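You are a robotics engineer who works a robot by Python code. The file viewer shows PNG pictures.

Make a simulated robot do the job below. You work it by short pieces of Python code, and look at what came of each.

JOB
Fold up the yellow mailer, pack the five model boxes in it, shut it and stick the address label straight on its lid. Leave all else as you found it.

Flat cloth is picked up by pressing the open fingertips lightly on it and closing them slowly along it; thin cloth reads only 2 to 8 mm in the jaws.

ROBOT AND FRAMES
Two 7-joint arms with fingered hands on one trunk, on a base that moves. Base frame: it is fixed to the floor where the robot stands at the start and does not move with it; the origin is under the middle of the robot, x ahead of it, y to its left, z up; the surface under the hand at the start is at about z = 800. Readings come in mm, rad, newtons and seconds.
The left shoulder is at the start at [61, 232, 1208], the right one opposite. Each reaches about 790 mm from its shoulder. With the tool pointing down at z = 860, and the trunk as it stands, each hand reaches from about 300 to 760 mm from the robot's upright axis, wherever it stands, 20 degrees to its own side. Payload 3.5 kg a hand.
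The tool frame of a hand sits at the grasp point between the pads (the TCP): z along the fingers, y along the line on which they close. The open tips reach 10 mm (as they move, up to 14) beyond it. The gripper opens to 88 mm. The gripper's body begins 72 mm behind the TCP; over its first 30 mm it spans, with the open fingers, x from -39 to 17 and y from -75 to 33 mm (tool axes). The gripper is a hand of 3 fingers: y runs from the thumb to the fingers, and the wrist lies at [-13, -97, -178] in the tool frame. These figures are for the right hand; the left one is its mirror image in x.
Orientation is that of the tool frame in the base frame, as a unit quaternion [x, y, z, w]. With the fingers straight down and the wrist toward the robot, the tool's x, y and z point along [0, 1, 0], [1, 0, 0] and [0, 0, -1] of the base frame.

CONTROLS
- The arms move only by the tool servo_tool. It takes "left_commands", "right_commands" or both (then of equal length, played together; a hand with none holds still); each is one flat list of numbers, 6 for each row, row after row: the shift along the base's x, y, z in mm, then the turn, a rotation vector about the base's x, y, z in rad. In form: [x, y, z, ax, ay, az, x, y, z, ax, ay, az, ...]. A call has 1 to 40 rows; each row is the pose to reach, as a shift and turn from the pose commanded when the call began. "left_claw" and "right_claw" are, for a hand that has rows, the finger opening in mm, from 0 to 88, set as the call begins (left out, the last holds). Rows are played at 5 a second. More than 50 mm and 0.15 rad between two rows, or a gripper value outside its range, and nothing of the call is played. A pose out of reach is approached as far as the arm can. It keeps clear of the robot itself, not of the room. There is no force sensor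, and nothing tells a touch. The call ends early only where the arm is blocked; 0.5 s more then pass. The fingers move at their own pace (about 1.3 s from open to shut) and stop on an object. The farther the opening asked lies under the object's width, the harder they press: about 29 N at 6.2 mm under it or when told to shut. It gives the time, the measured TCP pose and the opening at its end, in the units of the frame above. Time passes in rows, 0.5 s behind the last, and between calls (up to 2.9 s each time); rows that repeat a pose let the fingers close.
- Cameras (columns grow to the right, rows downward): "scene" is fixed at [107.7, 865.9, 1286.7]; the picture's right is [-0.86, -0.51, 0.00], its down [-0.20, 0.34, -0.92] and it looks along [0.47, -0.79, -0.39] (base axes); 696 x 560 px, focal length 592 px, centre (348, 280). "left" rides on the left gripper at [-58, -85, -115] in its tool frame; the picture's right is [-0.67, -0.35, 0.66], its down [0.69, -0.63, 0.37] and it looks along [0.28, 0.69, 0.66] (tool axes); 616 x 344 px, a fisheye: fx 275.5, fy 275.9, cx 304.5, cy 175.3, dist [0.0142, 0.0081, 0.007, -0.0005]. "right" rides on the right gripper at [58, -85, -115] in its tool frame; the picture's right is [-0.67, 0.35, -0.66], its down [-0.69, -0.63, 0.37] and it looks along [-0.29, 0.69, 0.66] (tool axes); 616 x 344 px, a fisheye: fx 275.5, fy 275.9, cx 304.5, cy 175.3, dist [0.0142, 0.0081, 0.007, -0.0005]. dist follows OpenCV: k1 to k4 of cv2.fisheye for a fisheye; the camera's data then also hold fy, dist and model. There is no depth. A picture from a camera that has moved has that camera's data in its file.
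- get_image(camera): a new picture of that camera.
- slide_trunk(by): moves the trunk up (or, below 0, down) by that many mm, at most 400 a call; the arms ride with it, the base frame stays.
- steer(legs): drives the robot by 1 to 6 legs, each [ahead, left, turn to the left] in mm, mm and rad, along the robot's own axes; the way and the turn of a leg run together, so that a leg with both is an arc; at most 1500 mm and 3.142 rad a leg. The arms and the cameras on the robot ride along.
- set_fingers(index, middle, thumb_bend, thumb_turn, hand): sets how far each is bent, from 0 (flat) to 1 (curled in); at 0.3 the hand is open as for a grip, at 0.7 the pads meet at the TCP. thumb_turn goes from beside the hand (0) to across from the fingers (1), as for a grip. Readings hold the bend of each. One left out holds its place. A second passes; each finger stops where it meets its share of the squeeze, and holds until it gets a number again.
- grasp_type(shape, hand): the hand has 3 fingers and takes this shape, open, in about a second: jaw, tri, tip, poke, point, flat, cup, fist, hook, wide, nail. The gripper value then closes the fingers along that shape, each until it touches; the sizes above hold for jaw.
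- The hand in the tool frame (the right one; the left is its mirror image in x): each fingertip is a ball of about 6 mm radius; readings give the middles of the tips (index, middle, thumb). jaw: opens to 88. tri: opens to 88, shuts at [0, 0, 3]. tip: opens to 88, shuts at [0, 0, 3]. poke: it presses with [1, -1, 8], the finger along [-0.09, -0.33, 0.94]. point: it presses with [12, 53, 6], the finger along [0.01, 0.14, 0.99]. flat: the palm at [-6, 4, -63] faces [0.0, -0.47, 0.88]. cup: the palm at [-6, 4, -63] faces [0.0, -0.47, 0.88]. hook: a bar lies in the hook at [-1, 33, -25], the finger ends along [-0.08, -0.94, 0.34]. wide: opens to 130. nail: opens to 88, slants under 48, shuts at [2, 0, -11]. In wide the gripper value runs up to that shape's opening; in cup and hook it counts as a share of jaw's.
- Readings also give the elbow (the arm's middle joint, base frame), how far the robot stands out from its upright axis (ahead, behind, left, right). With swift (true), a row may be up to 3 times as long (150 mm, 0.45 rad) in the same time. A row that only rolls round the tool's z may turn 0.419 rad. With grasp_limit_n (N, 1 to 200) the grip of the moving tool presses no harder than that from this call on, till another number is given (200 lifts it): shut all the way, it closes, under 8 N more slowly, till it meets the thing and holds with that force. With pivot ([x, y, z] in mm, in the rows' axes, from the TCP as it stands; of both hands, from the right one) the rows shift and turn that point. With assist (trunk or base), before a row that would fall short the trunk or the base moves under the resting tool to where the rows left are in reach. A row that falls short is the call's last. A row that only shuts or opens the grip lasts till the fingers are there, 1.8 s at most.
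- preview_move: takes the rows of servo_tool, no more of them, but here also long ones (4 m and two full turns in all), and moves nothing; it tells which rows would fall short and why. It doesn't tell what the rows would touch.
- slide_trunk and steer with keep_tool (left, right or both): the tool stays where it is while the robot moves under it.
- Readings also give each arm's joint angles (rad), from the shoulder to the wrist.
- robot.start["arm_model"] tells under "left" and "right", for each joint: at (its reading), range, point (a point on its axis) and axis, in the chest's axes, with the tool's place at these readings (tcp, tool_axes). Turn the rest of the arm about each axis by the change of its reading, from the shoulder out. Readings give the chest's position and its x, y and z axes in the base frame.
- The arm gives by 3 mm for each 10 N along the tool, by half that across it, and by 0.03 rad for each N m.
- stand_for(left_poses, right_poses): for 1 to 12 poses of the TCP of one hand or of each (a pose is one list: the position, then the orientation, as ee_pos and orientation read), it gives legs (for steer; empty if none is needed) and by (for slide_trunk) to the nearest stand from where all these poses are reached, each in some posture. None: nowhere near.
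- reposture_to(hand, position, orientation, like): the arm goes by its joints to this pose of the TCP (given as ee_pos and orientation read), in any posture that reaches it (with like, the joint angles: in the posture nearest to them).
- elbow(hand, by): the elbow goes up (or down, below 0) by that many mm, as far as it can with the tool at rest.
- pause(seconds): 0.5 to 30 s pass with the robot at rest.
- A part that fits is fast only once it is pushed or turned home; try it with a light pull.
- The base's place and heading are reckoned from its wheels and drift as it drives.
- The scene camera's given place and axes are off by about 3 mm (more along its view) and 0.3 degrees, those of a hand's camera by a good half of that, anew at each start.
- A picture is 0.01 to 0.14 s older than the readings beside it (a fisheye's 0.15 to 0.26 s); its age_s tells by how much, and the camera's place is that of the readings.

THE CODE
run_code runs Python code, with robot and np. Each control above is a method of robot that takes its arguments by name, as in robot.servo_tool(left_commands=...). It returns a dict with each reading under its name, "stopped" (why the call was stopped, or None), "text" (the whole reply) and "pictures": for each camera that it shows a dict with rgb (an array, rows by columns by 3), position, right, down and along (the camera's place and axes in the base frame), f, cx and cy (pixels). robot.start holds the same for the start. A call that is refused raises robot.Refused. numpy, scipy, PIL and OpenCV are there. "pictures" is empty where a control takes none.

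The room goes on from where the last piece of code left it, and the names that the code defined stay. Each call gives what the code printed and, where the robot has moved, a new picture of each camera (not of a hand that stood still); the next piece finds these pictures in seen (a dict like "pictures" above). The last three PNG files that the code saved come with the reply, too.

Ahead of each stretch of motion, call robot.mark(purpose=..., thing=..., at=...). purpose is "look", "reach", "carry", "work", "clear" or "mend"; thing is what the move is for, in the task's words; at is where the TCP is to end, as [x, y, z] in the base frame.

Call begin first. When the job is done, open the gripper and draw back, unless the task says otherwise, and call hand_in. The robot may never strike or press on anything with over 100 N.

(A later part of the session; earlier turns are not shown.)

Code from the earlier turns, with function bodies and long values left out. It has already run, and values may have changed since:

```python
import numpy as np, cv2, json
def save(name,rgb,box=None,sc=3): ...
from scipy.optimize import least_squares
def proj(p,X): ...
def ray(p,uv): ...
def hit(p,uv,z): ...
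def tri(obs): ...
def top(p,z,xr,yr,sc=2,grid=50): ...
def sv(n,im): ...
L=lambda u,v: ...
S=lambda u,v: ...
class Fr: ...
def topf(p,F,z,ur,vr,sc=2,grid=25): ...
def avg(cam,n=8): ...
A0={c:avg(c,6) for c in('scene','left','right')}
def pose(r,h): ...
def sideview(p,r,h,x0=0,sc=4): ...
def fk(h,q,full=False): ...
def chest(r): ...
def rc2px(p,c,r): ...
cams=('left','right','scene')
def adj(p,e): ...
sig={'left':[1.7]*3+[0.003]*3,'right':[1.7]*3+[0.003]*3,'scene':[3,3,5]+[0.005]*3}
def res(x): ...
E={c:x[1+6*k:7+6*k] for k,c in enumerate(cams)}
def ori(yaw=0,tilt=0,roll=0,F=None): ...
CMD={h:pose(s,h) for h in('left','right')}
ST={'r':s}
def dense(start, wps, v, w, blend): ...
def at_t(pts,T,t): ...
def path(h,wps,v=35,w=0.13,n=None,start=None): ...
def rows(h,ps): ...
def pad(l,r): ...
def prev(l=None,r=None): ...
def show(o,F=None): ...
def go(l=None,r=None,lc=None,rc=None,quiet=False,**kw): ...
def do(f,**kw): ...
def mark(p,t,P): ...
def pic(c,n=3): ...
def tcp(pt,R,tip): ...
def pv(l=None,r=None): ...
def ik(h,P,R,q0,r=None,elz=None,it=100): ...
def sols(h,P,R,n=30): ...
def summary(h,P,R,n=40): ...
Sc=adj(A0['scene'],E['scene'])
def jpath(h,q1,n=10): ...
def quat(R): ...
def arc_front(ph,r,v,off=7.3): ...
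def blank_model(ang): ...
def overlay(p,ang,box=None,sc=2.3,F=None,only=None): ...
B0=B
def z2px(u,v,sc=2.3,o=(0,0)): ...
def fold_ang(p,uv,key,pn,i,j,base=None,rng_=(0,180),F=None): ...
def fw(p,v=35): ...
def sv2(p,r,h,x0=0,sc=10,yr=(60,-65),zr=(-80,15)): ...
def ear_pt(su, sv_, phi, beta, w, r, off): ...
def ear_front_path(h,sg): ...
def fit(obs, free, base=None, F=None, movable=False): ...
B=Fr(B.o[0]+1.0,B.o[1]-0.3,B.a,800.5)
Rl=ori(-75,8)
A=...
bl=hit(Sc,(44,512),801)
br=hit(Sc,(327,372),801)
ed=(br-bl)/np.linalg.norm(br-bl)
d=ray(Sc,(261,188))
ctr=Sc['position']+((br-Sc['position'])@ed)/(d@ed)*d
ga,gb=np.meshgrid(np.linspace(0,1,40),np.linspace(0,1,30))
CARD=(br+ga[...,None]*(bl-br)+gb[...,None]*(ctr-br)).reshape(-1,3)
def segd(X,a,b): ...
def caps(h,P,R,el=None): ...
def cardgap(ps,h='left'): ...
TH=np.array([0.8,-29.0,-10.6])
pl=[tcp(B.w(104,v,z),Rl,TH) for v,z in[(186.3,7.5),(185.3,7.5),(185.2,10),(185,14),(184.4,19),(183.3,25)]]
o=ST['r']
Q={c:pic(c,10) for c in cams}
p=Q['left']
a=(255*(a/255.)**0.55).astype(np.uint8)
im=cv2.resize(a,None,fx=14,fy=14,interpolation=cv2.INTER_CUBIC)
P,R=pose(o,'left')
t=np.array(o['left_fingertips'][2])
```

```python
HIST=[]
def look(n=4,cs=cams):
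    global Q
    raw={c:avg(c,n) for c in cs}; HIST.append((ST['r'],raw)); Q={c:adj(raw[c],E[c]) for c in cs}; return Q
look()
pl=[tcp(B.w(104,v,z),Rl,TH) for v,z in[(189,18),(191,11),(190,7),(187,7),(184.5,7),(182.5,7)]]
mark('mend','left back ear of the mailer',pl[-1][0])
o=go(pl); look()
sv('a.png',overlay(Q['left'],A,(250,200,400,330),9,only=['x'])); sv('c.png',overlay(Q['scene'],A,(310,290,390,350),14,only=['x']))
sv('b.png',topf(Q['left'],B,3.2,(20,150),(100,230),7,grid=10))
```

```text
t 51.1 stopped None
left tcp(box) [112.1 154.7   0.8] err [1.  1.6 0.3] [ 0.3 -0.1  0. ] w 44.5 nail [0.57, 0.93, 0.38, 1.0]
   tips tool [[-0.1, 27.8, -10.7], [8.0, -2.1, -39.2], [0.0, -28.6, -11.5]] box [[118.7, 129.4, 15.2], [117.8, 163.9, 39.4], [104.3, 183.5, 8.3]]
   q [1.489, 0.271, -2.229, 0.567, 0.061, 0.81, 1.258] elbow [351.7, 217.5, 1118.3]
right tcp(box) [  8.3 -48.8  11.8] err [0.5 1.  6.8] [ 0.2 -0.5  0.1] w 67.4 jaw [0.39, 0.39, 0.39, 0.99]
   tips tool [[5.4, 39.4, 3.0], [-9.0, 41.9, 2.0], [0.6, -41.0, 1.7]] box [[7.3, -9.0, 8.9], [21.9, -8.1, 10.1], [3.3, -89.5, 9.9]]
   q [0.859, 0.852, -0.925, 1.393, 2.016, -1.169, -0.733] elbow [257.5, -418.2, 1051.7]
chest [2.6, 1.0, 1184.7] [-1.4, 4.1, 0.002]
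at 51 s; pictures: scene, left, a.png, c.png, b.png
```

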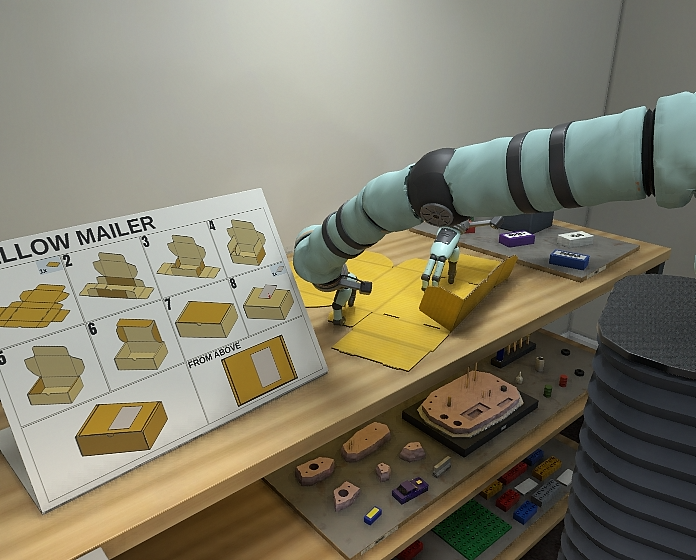

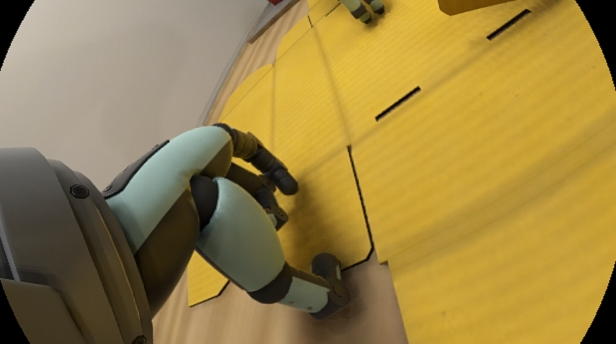

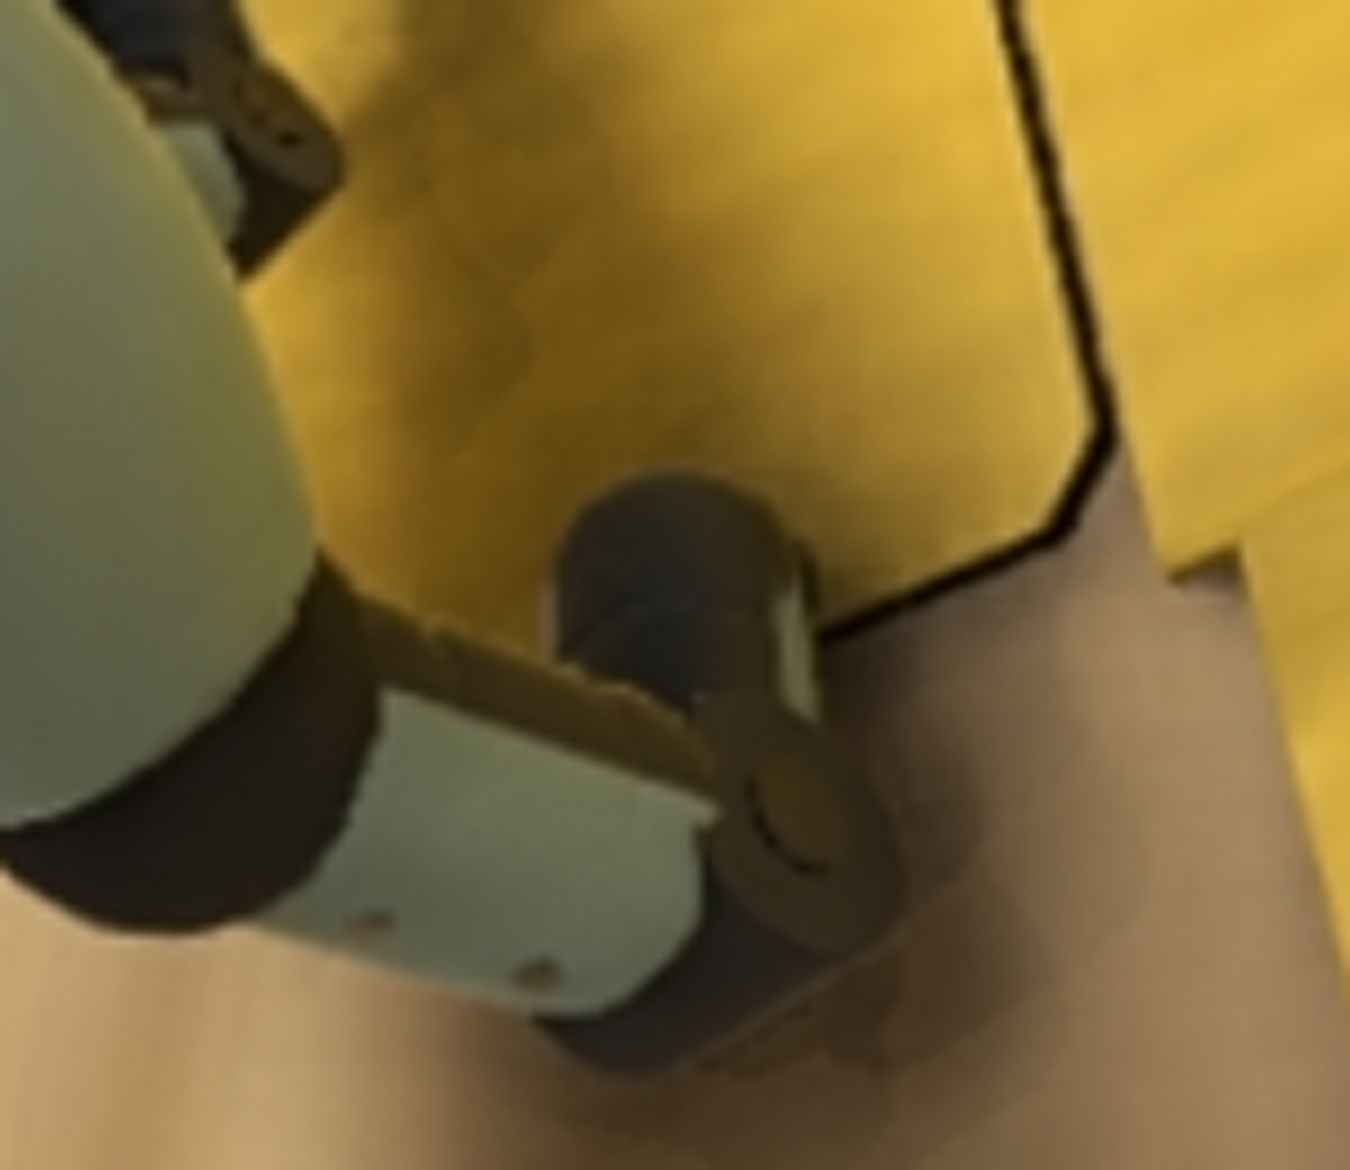

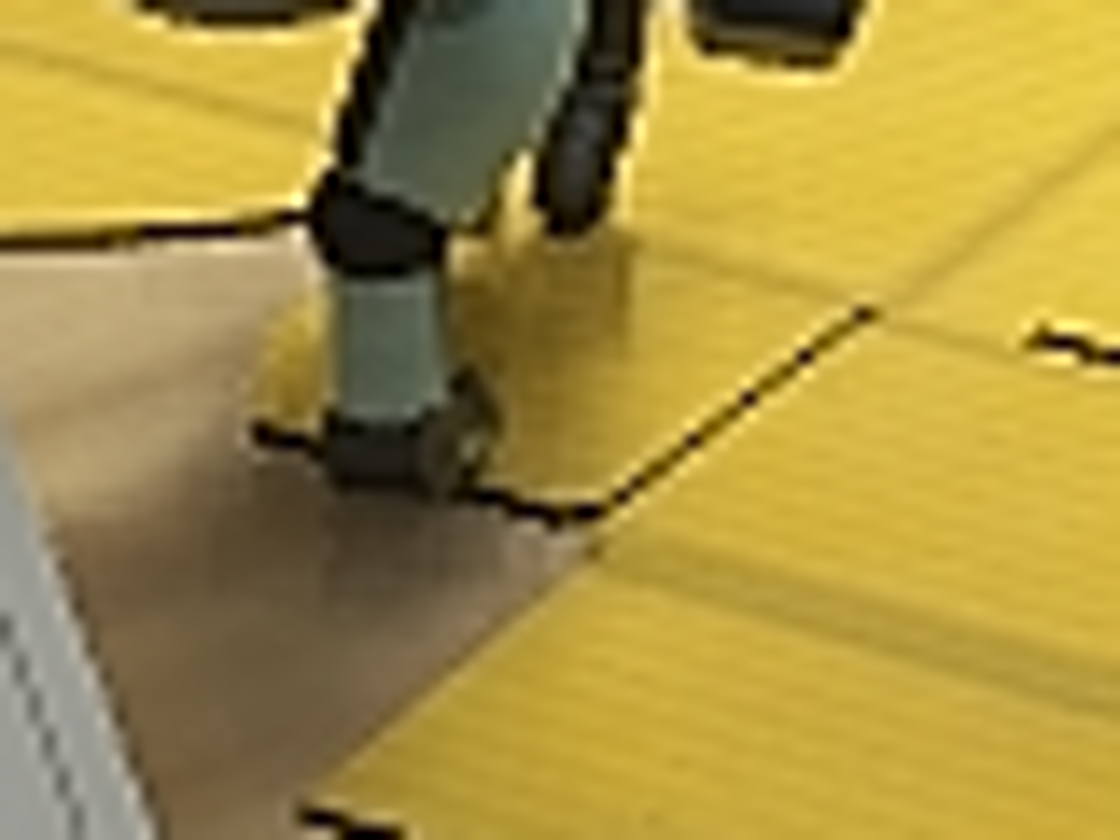

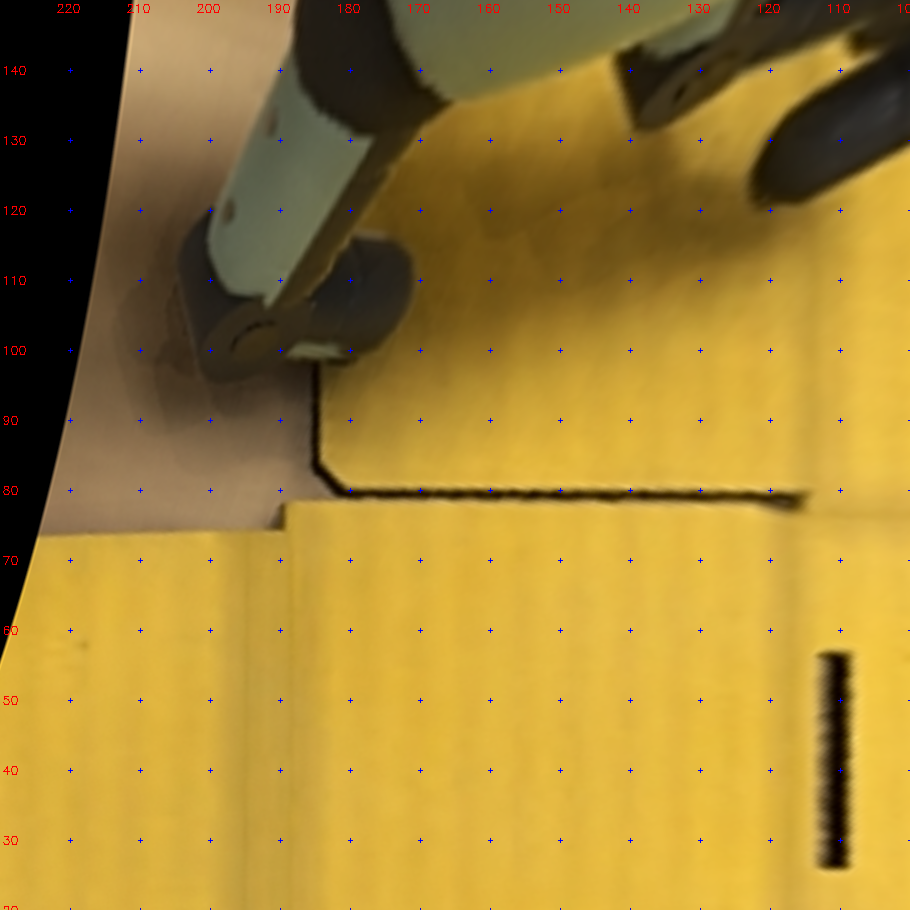

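```python
pl=[tcp(B.w(104,v,z),Rl,TH) for v,z in[(188,8),(192,7),(192,3.5),(189.5,3.5),(187,3.5),(185,3.5),(183,3.5)]]
o=go(pl); look()
sv('a.png',overlay(Q['left'],A,(250,200,400,330),9,only=['x'])); sv('c.png',overlay(Q['scene'],A,(310,290,390,350),14,only=['x']))
sv('b.png',topf(Q['left'],B,1.5,(20,150),(100,230),7,grid=10))
```

```text
t 53.0 stopped None
left tcp(box) [111.5 157.5  -1.4] err [0.4 3.9 1.6] [ 0.4 -0.2  0.1] w 45.3 nail [0.57, 0.93, 0.38, 1.0]
   tips tool [[-0.1, 27.8, -10.7], [8.0, -2.1, -39.2], [1.9, -30.2, -10.8]] box [[118.1, 132.2, 12.9], [117.1, 166.6, 37.2], [105.1, 188.3, 5.3]]
   q [1.48, 0.269, -2.227, 0.557, 0.052, 0.815, 1.255] elbow [354.7, 220.4, 1112.6]
right tcp(box) [  8.4 -48.7  11.7] err [0.6 1.1 6.7] [ 0.4 -0.4 -0. ] w 66.8 jaw [0.39, 0.4, 0.39, 0.99]
   tips tool [[5.4, 39.4, 3.0], [-10.8, 40.2, 2.2], [0.5, -43.7, 2.0]] box [[7.4, -8.9, 9.0], [23.6, -9.9, 9.9], [3.1, -92.0, 9.3]]
   q [0.857, 0.852, -0.922, 1.389, 2.018, -1.169, -0.737] elbow [257.5, -418.2, 1051.7]
chest [2.8, 0.5, 1185.4] [-1.4, 4.2, 0.002]
at 53 s; pictures: scene, left, a.png, c.png, b.png
```

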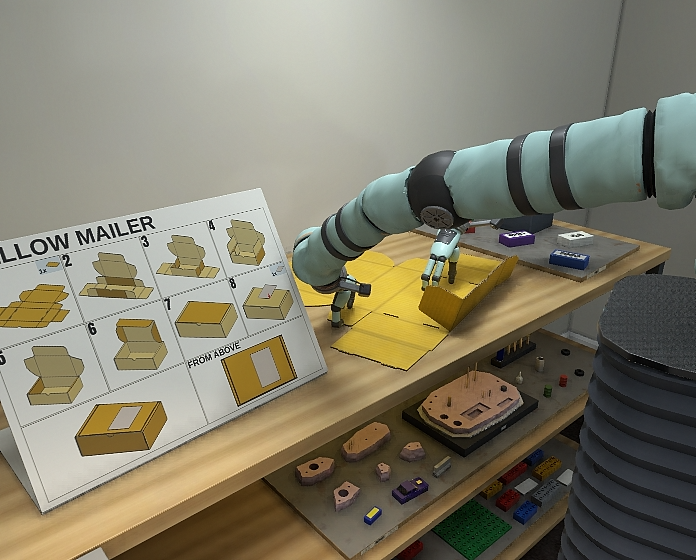

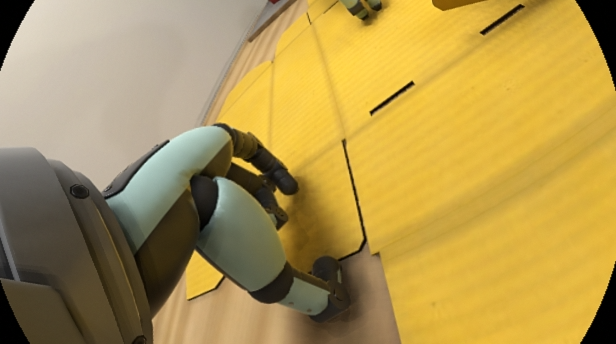

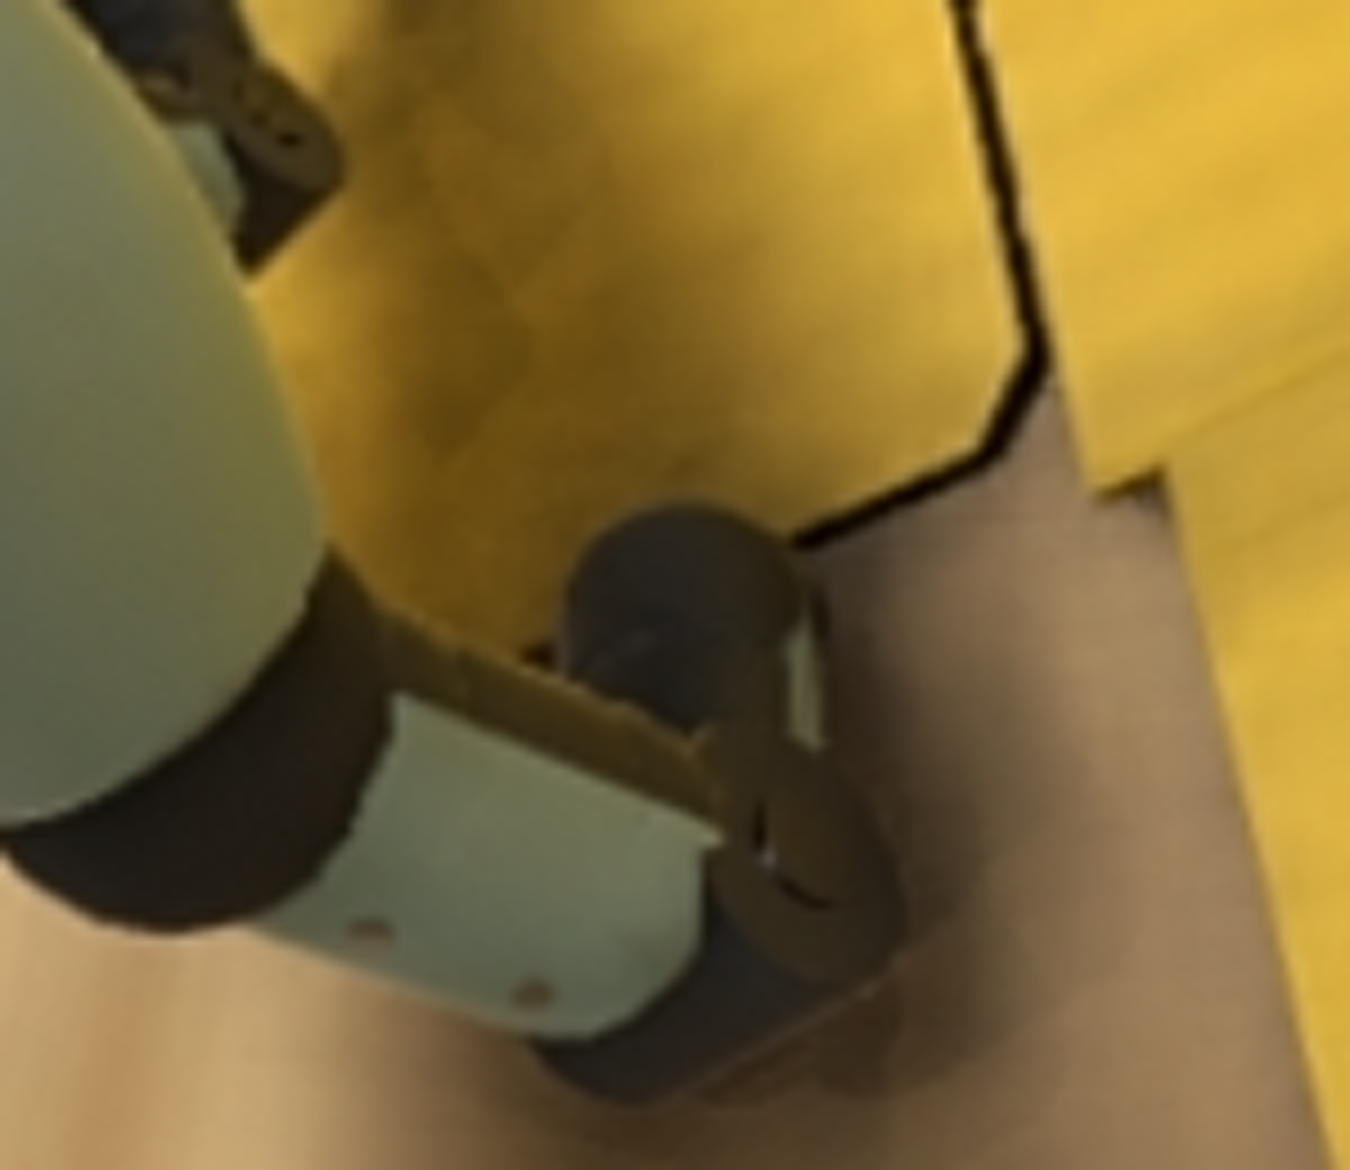

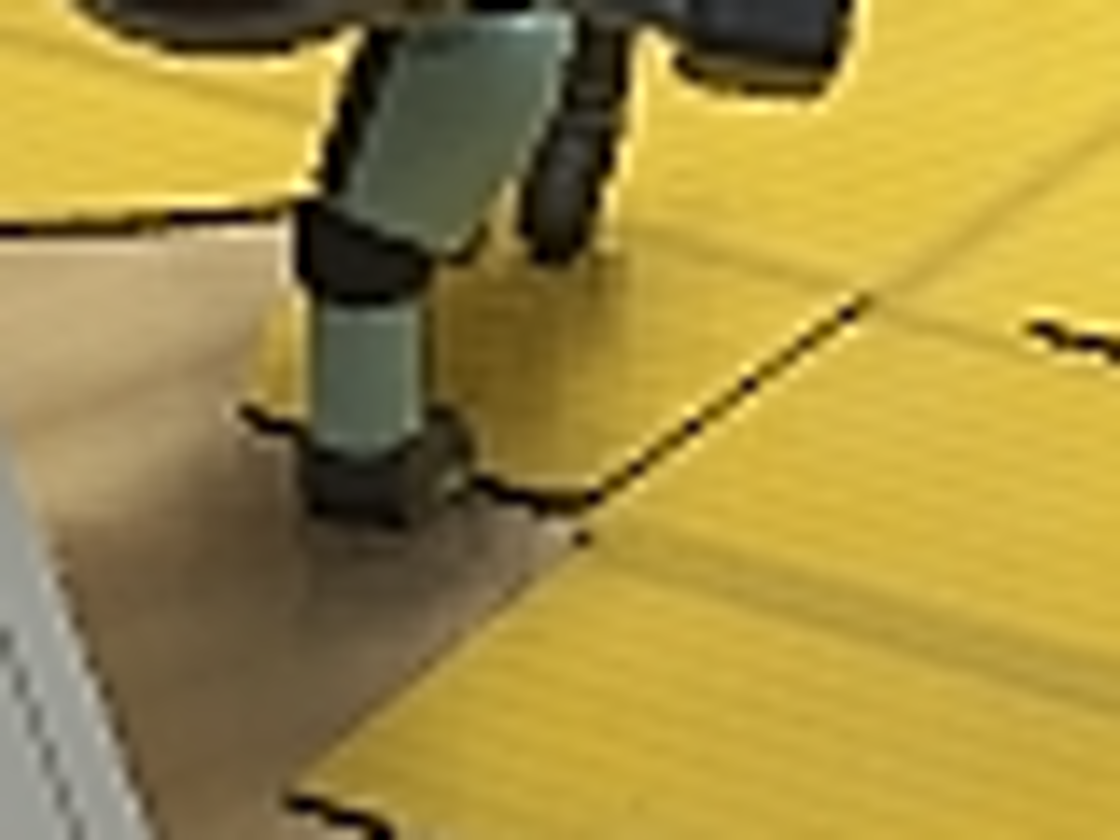

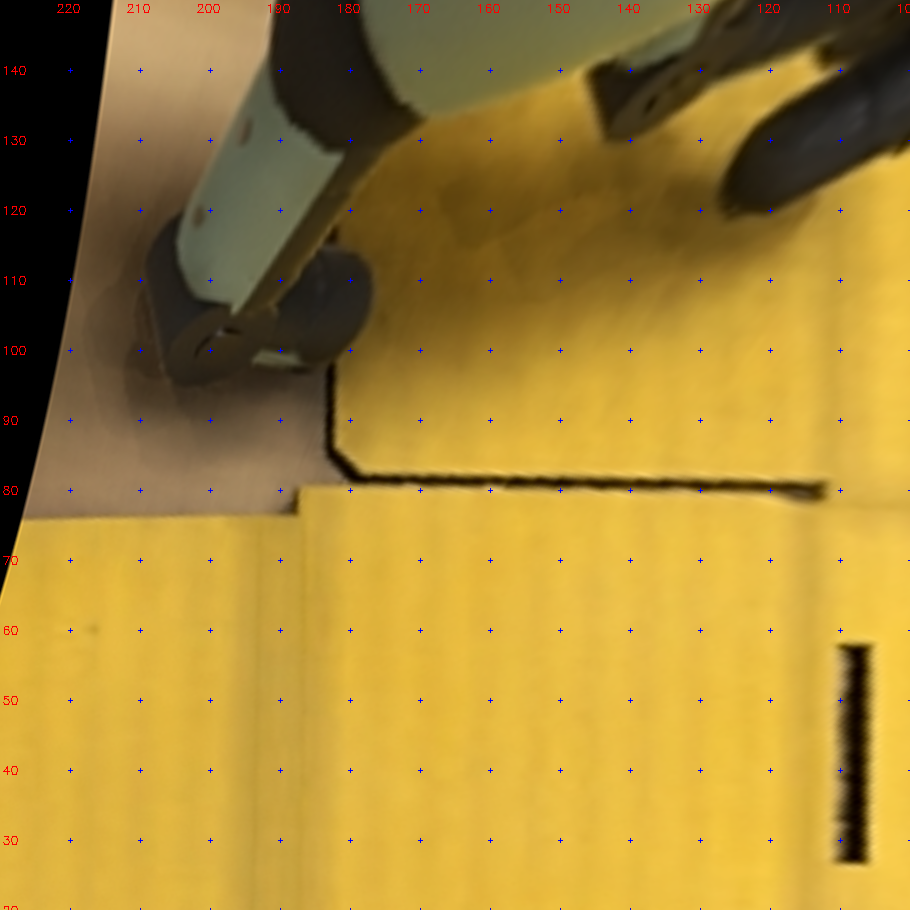

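```python
def notch(b,pre=4.5):
    a=np.radians(b); return B.w(104.5,113+(70-pre)*np.cos(a)+5,0.5+(70-pre)*np.sin(a)+4.5)
pl=[tcp(notch(b),Rl,TH) for b in(1,3,6,10,15,20)]
mark('work','left back ear of the mailer',pl[-1][0])
o=go(pl); look()
sv('a.png',overlay(Q['left'],A,(250,200,400,330),9,only=['x'])); sv('c.png',overlay(Q['scene'],A,(310,290,390,350),14,only=['x']))
```

```text
t 54.5 stopped None
left tcp(box) [112.  152.9  22.7] err [0.4 2.7 1.8] [ 0.4 -0.4 -0.1] w 44.0 nail [0.57, 0.93, 0.38, 1.0]
   tips tool [[-0.1, 27.8, -10.7], [8.0, -2.1, -39.2], [-0.2, -27.8, -12.5]] box [[118.5, 127.6, 37.0], [117.5, 161.9, 61.3], [104.2, 181.0, 31.4]]
   q [1.553, 0.328, -2.217, 0.693, 0.063, 0.754, 1.285] elbow [358.3, 228.5, 1143.6]
right tcp(box) [  8.6 -48.9  11.7] err [0.8 0.9 6.7] [ 0.4 -0.4 -0. ] w 66.9 jaw [0.39, 0.4, 0.39, 0.98]
   tips tool [[5.4, 39.4, 3.0], [-8.6, 39.5, 2.0], [0.5, -43.7, 2.0]] box [[7.6, -9.1, 9.0], [21.6, -10.6, 10.1], [3.3, -92.2, 9.3]]
   q [0.855, 0.853, -0.922, 1.393, 2.018, -1.168, -0.737] elbow [258.1, -420.4, 1054.3]
chest [2.8, 0.3, 1185.5] [-1.4, 4.1, 0.002]
at 55 s; pictures: scene, left, a.png, c.png
```

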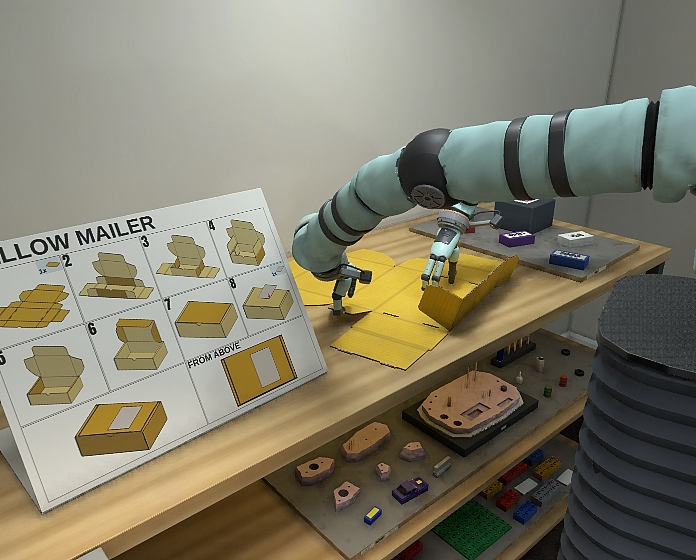

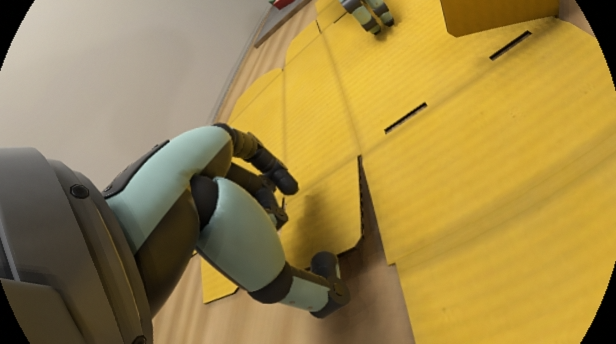

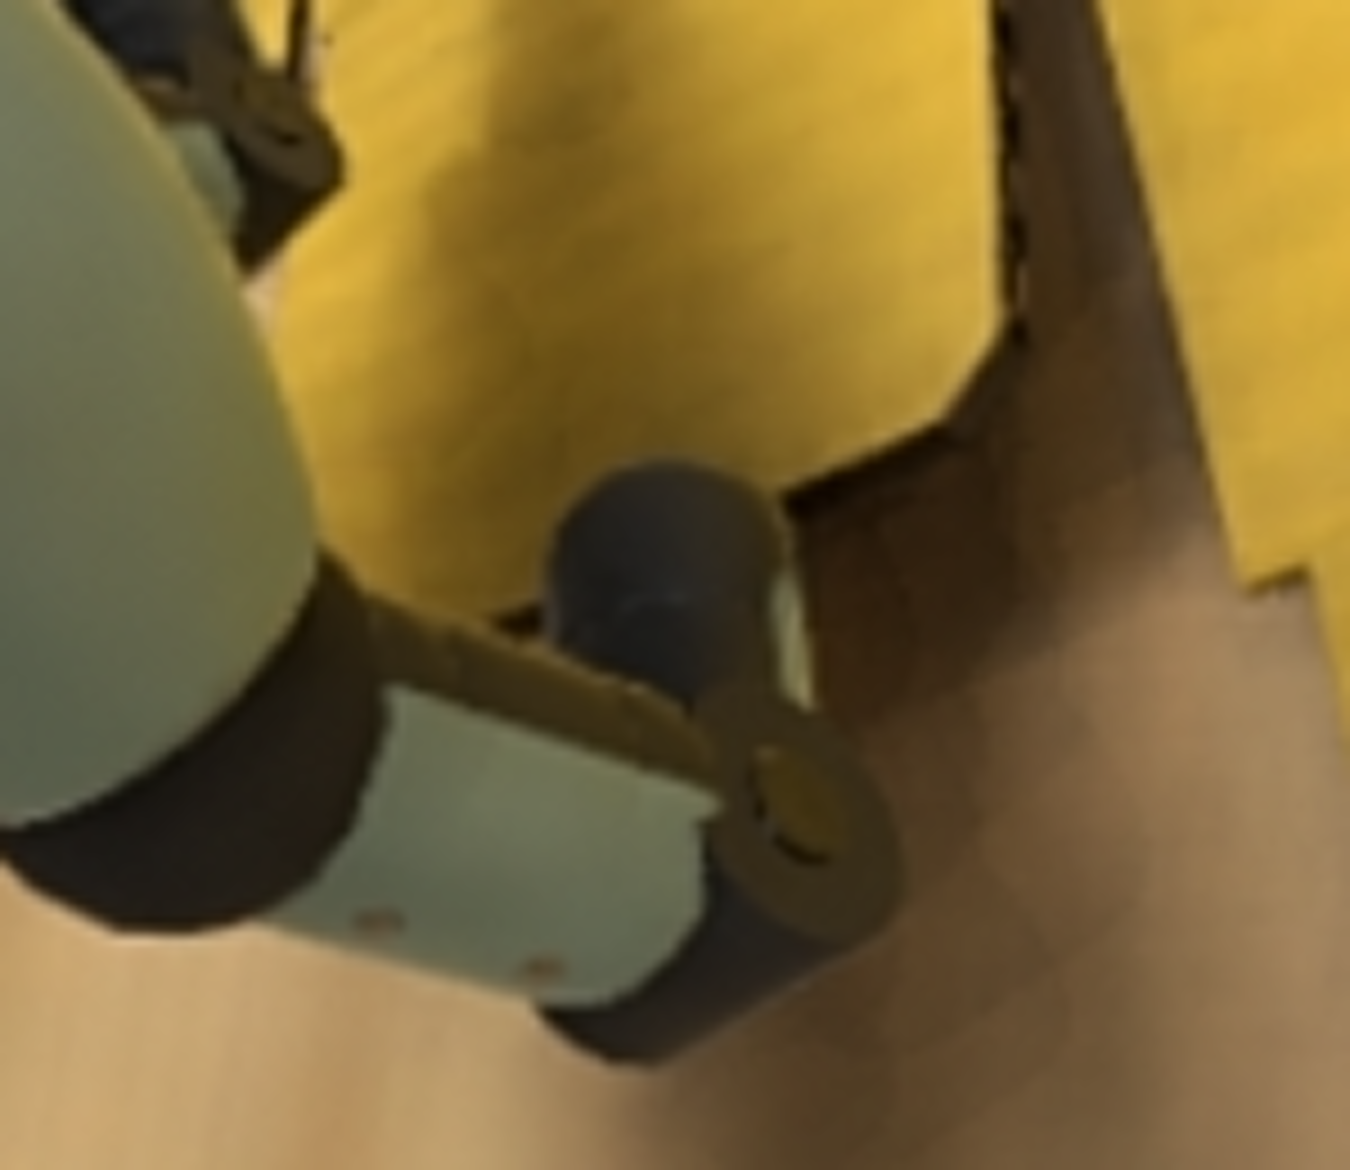

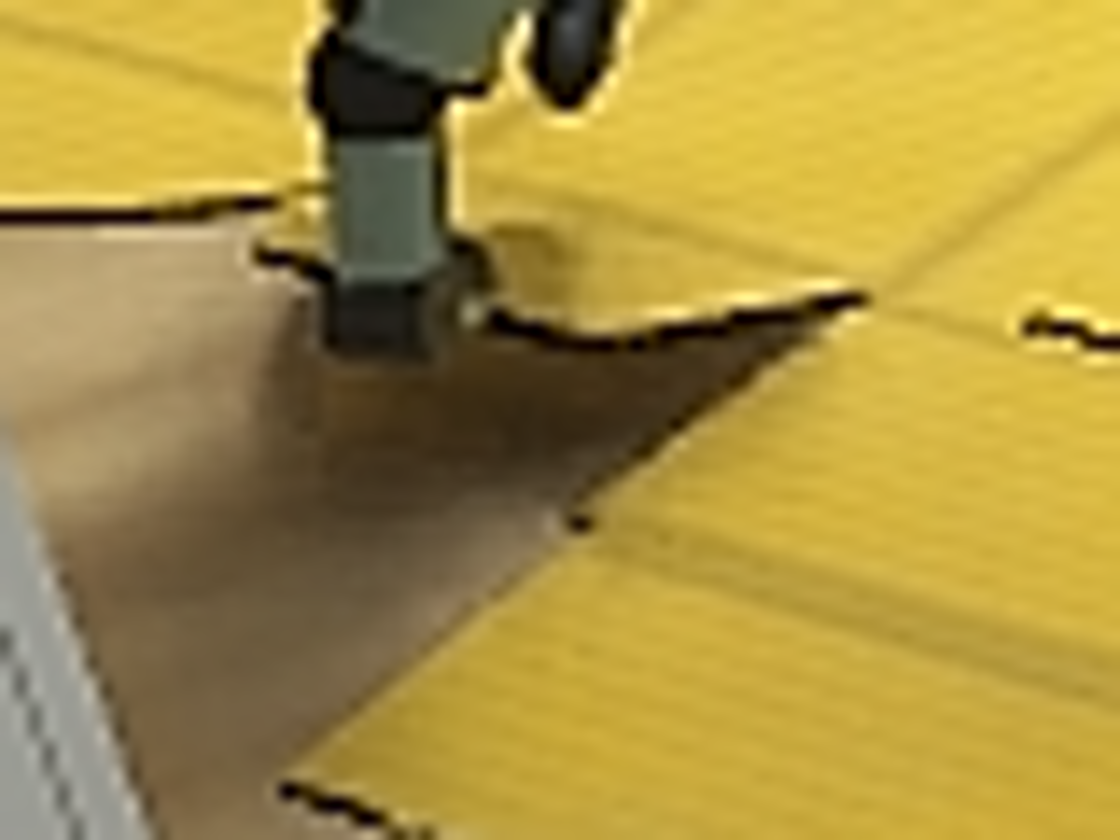

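```python
hv=B.l(hit(Q['left'],(360,156),801.7)); print(hv)
H0=hv[1]
TH=np.array([0,-28.5,-11.5])
def earflat(b,u,h0,sg=1):
    a=np.radians(b)
    r=np.interp(b,[0,20,45,70,90,110,140,170],[71.5,72.7,73.2,72.4,70.5,67,60,57])
    m=np.interp(b,[0,20,45,70,90,110,140,170],[-4.5,-2.5,0.4,3.2,5,6.3,7,7])
    return B.w(u,sg*(h0+r*np.cos(a)+m*np.sin(a)),0.5+r*np.sin(a)-m*np.cos(a))
def eo(b,sg=1): return ori(-sg*np.interp(b,[60,168],[75,45]),np.interp(b,[90,168],[8,2]))
pl=[tcp(earflat(b,104.5,H0),eo(b),TH) for b in list(range(28,165,9))+[168]]
t=pv(pl); print(t,cardgap(pl[1:]))
if t.startswith('every'):
    mark('work','left back ear of the mailer',pl[-1][0])
    o=go(pl); look(); A={'f':73,'efL':102,'ebL':168}
    sv('a.png',overlay(Q['left'],A)); sv('c.png',overlay(Q['scene'],A,(290,220,540,390),6))
```

```text
[ 81.75678551 105.52943257   1.2       ]
every row is in reach (np.float64(22.495367901785002), 'fore', 0)
t 58.5 stopped None
left tcp(box) [123.8  29.3   9.4] err [-1.1 -1.3  0.7] [ 0.   0.2 -0.1] w 44.1 nail [0.57, 0.93, 0.38, 1.0]
   tips tool [[-0.1, 27.8, -10.7], [8.0, -2.1, -39.2], [-0.2, -27.8, -12.5]] box [[143.1, 9.8, 21.0], [127.2, 37.4, 48.5], [103.8, 49.1, 21.0]]
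   q [1.52, -0.155, -2.573, 0.216, -0.148, 0.545, 2.45] elbow [317.3, 105.6, 1088.9]
right tcp(box) [  8.5 -49.5  11.7] err [0.7 0.3 6.7] [ 0.4 -0.4 -0. ] w 66.9 jaw [0.39, 0.4, 0.39, 0.98]
   tips tool [[5.4, 39.4, 3.0], [-11.1, 40.3, 1.7], [-0.3, -41.9, 2.2]] box [[7.6, -9.7, 9.0], [24.0, -10.7, 10.4], [4.2, -91.1, 9.2]]
   q [0.86, 0.857, -0.923, 1.401, 2.016, -1.169, -0.726] elbow [255.5, -418.7, 1052.0]
chest [3.6, -1.1, 1182.4] [-1.4, 4.1, 0.002]
at 59 s; pictures: scene, left, a.png, c.png
```

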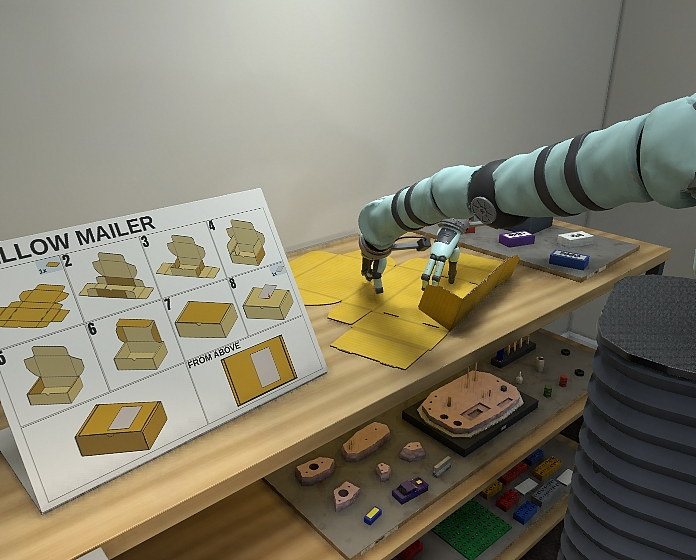

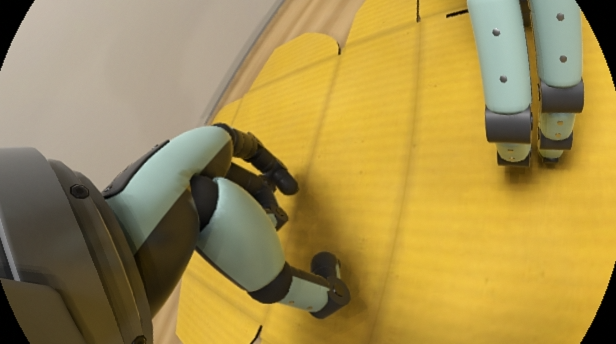

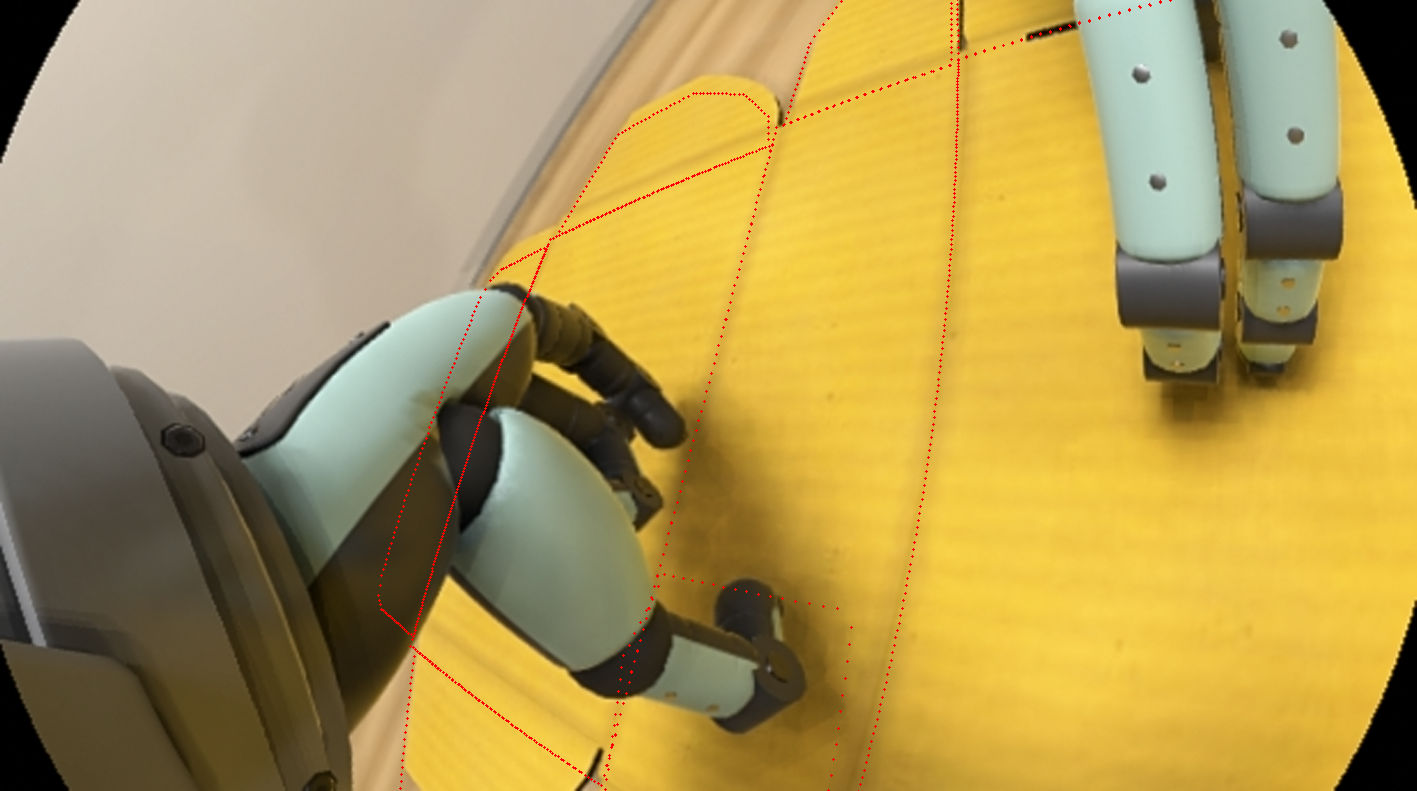

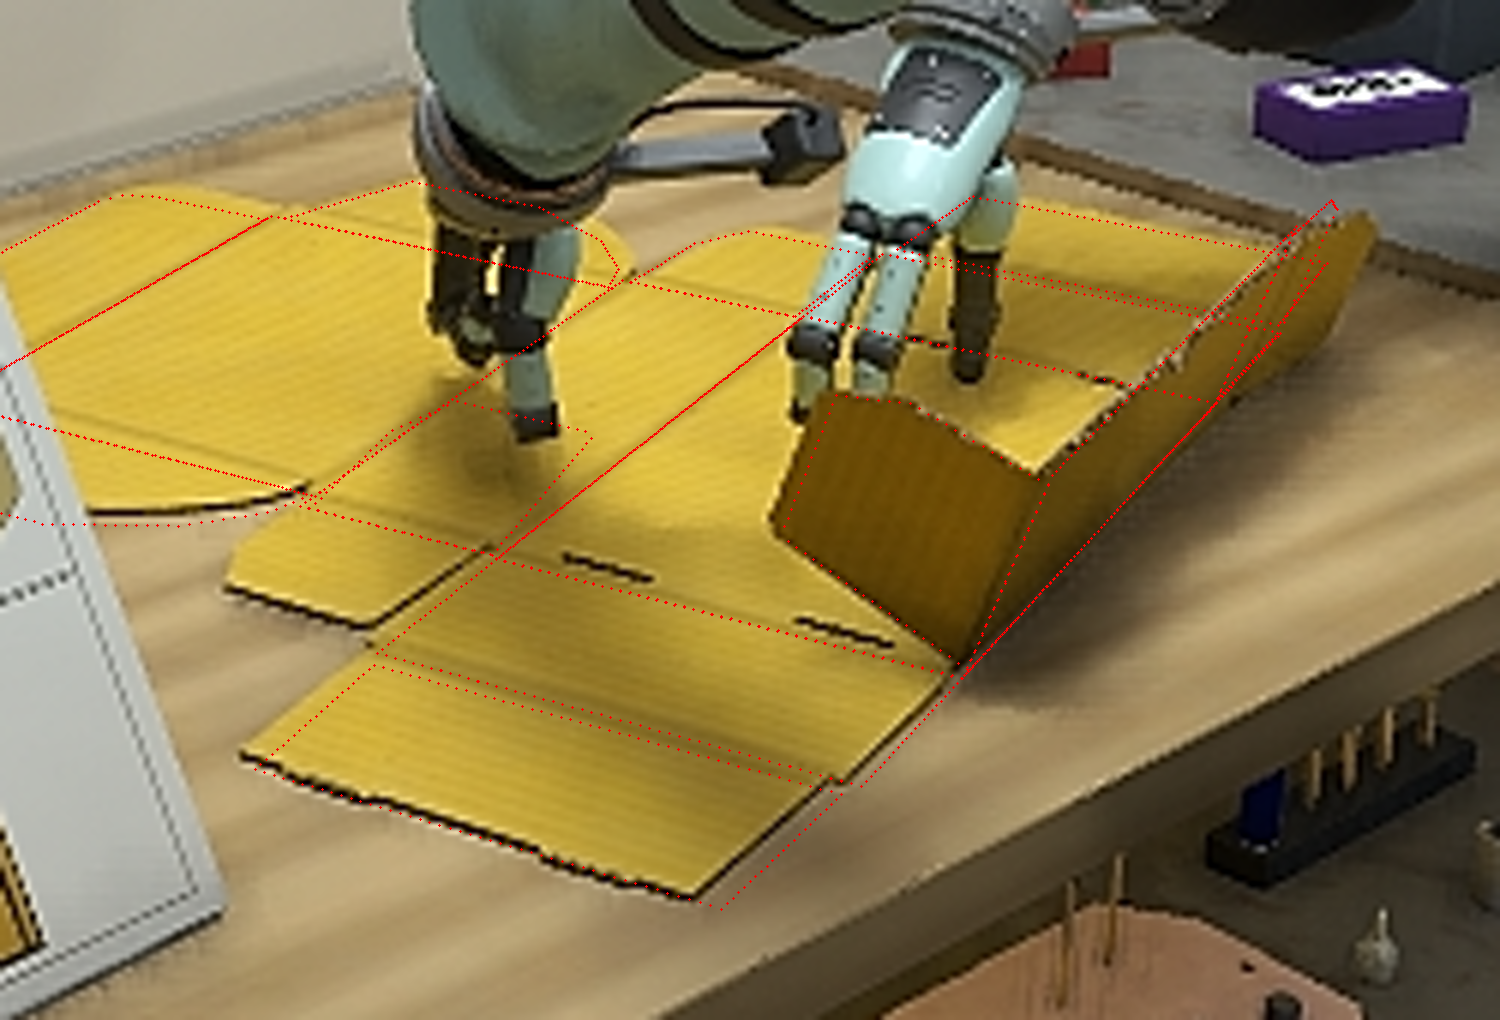

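```python
from scipy.ndimage import map_coordinates, gaussian_filter
def yel(rgb):
    a=rgb.astype(float)+4; r,g,b=a[...,0],a[...,1],a[...,2]
    s=np.clip(((g-b)/(g+b)-0.24)/0.16,0,1); return s*np.clip((r-45)/70,0,1)
G0=dict(ve=186.5,ue=79.5,vi=268.5,ui0=74,ui1=71,vs=190.5,s0=109.5,s1=114.5,su0=25,su1=56,uf=149.5,vw=169,uw=270.5,ut=365,vt=102,et0=146,et1=143,us=77.5)
def segs(g,front=True,lb=True):
    S=[]
    for sg in(1,-1):
        L=[((84,g['ve']),(130,g['ve']),(0,1)),((g['ui0'],199),(g['ui1'],266),(1,0)),((-g['ui0'],199),(-g['ui1'],266),(-1,0)),
           ((-22,g['vi']),(22,g['vi']),(0,1)),((58,g['vi']),(69,g['vi']),(0,1)),((-58,g['vi']),(-69,g['vi']),(0,1)),
           ((216,g['vw']),(268,g['vw']),(0,1)),((304,g['vt']),(345,g['vt']-1),(0,1)),((g['ut'],0),(g['ut'],80),(1,0)),((g['et0'],125),(g['et1'],162),(1,0))]
        for su in(1,-1):
            L+=[((su*(g['su0']+3),g['s0']),(su*(g['su1']-3),g['s0']),(0,1)),((su*(g['su0']+3),g['s1']),(su*(g['su1']-3),g['s1']),(0,-1)),
                ((su*g['su0'],111.5),(su*g['su0'],112.5),(su,0)),((su*g['su1'],111.5),(su*g['su1'],112.5),(-su,0))]
        if front: L+=[((-g['uf'],15),(-g['uf'],112),(-1,0)),((-84,g['ve']),(-128,g['ve']),(0,1))]
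        else: L+=[((-g['us'],125),(-g['us'],186),(-1,0))]
        S+=[(np.array([a[0],sg*a[1]]),np.array([b[0],sg*b[1]]),np.array([n[0],sg*n[1]])) for a,b,n in L]
    return S
def find_edges(p,F,z,S,rad):
    Y=yel(p['rgb']); out=[]; ts=np.arange(-rad,rad+.01,0.1)
    for k,(a,b,n) in enumerate(S):
        for f in np.linspace(0,1,max(int(np.linalg.norm(b-a)/6),2)):
            c=a+f*(b-a); X=F.w(np.c_[c+ts[:,None]*n,np.full(len(ts),z)])
            if ((X-p['position'])@p['along']).min()<10: continue
            uv=proj(p,X)
            if uv.min()<3 or uv[:,0].max()>Y.shape[1]-4 or uv[:,1].max()>Y.shape[0]-4: continue
            if p.get('model') and np.hypot(*(uv[0]-[304.5,175.3]))>298: continue
            y=map_coordinates(Y,[uv[:,1],uv[:,0]],order=1); i=np.where((y[:-1]>=.5)&(y[1:]<.5))[0]
            if len(i)!=1 or y[:i[0]+1].max()<.9 or y[i[0]:].min()>.2: continue
            out.append((k,uv[i[0]]))
    return out
def edge_res(p,F,z,S,ed):
    if not ed: return np.zeros(0)
    ks=np.array([k for k,_ in ed]); a=F.w(np.c_[np.array([s[0] for s in S]),np.full(len(S),z)])-p['position']; b=F.w(np.c_[np.array([s[1] for s in S]),np.full(len(S),z)])-p['position']
    n=np.cross(a,b); n/=np.linalg.norm(n,axis=1)[:,None]
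    Rc=np.array([p['right'],p['down'],p['along']]); D=p['_d']@Rc
    return (n[ks]*D).sum(1)*p['f']
def camdirs(p,ed):
    q=dict(p,right=np.array([1.,0,0]),down=np.array([0,1.,0]),along=np.array([0,0,1.])); return np.array([ray(q,uv) for _,uv in ed]).reshape(-1,3)
sets=[(A0,[B0.o[0],B0.o[1],B0.a],True),(HIST[0][1],[B.o[0],B.o[1]-1,B.a],False),(HIST[2][1],[B.o[0],B.o[1]-2,B.a-0.008],False),(HIST[4][1],[B.o[0]+1,B.o[1]-4,B.a-0.027],False)]
gk=list(G0); x=np.r_[801.6,np.concatenate([E[c] for c in cams]),np.concatenate([s_[1] for s_ in sets]),[G0[k] for k in gk]]
ns=len(sets)
def unpack(x): return x[0],{c:x[1+6*k:7+6*k] for k,c in enumerate(cams)},[Fr(*x[19+3*i:22+3*i],0) for i in range(ns)],dict(zip(gk,x[19+3*ns:]))
for rad in(4.5,3,2.5):
    z,Ee,Fs,g=unpack(x); ED={}
    for i,(raw,_,fr) in enumerate(sets):
        for c in cams:
            ed=find_edges(adj(raw[c],Ee[c]),Fs[i],z,segs(g,fr),rad); ED[i,c]=(ed,camdirs(raw[c],ed))
    def rs(x):
        z,Ee,Fs,g=unpack(x); r=[[(z-801.6)/0.7],[(g[k]-G0[k])/3 for k in gk]]+[Ee[c]/sig[c] for c in cams]
        for (i,c),(ed,D) in ED.items():
            p=adj(sets[i][0][c],Ee[c]); p['_d']=D; e=edge_res(p,Fs[i],z,segs(g,sets[i][2]),ed)
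            r.append(np.sign(e)*np.sqrt(np.log1p((e/0.7)**2))*0.7)
        return np.concatenate(r)
    o_=least_squares(rs,x,x_scale=np.r_[1,np.concatenate([sig[c] for c in cams]),[1,1,.005]*ns,np.ones(len(gk))]); x=o_.x
    print(rad,o_.cost,{k:len(v[0]) for k,v in ED.items()})
z,Ee,Fs,g=unpack(x); print(z,{k:round(v,1) for k,v in g.items()})
for c in cams: print(c,np.round(Ee[c][:3],1),np.round(np.degrees(Ee[c][3:]),2))
for F in Fs: print(np.round(F.o,1),np.degrees(F.a))
for (i,c),(ed,D) in ED.items():
    p=adj(sets[i][0][c],Ee[c]); p['_d']=D; print(i,c,np.round(np.median(abs(edge_res(p,Fs[i],z,segs(g,sets[i][2]),ed))),2),end='; ')
```

```text
4.5 32.75898737689742 {(0, 'left'): 143, (0, 'right'): 94, (0, 'scene'): 87, (1, 'left'): 49, (1, 'right'): 21, (1, 'scene'): 19, (2, 'left'): 32, (2, 'right'): 13, (2, 'scene'): 13, (3, 'left'): 10, (3, 'right'): 24, (3, 'scene'): 46}
3 28.16506782411255 {(0, 'left'): 126, (0, 'right'): 70, (0, 'scene'): 52, (1, 'left'): 56, (1, 'right'): 24, (1, 'scene'): 13, (2, 'left'): 34, (2, 'right'): 15, (2, 'scene'): 7, (3, 'left'): 19, (3, 'right'): 22, (3, 'scene'): 29}
2.5 20.31094953486861 {(0, 'left'): 97, (0, 'right'): 56, (0, 'scene'): 37, (1, 'left'): 51, (1, 'right'): 19, (1, 'scene'): 8, (2, 'left'): 35, (2, 'right'): 13, (2, 'scene'): 5, (3, 'left'): 17, (3, 'right'): 14, (3, 'scene'): 19}
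801.7359918765004 {'ve': np.float64(187.1), 'ue': np.float64(79.5), 'vi': np.float64(268.8), 'ui0': np.float64(73.5), 'ui1': np.float64(70.6), 'vs': np.float64(190.5), 's0': np.float64(109.4), 's1': np.float64(114.2), 'su0': np.float64(24.9), 'su1': np.float64(55.6), 'uf': np.float64(149.4), 'vw': np.float64(171.4), 'uw': np.float64(270.5), 'ut': np.float64(365.0), 'vt': np.float64(103.2), 'et0': np.float64(147.4), 'et1': np.float64(144.6), 'us': np.float64(76.6)}
left [1.5 0.4 0.3] [0.01 0.03 0.06]
right [-0.7 -0.1 -1.2] [ 0.06 -0.05  0.06]
scene [ 1.9 -0.2 -5. ] [0.07 0.24 0.05]
[ 470.8 -138.8    0. ] 8.387710390864946
[ 491.9 -132.     0. ] -0.5959530687576093
[ 492.7 -132.3    0. ] -1.0193934013524408
[ 492.9 -134.6    0. ] -2.056227371579031
0 left 0.15; 0 right 0.16; 0 scene 0.22; 1 left 0.27; 1 right 0.2; 1 scene 0.34; 2 left 0.45; 2 right 0.1; 2 scene 0.21; 3 left 0.19; 3 right 0.1; 3 scene 0.11;
at 59 s; pictures: none, as the robot has not moved
```

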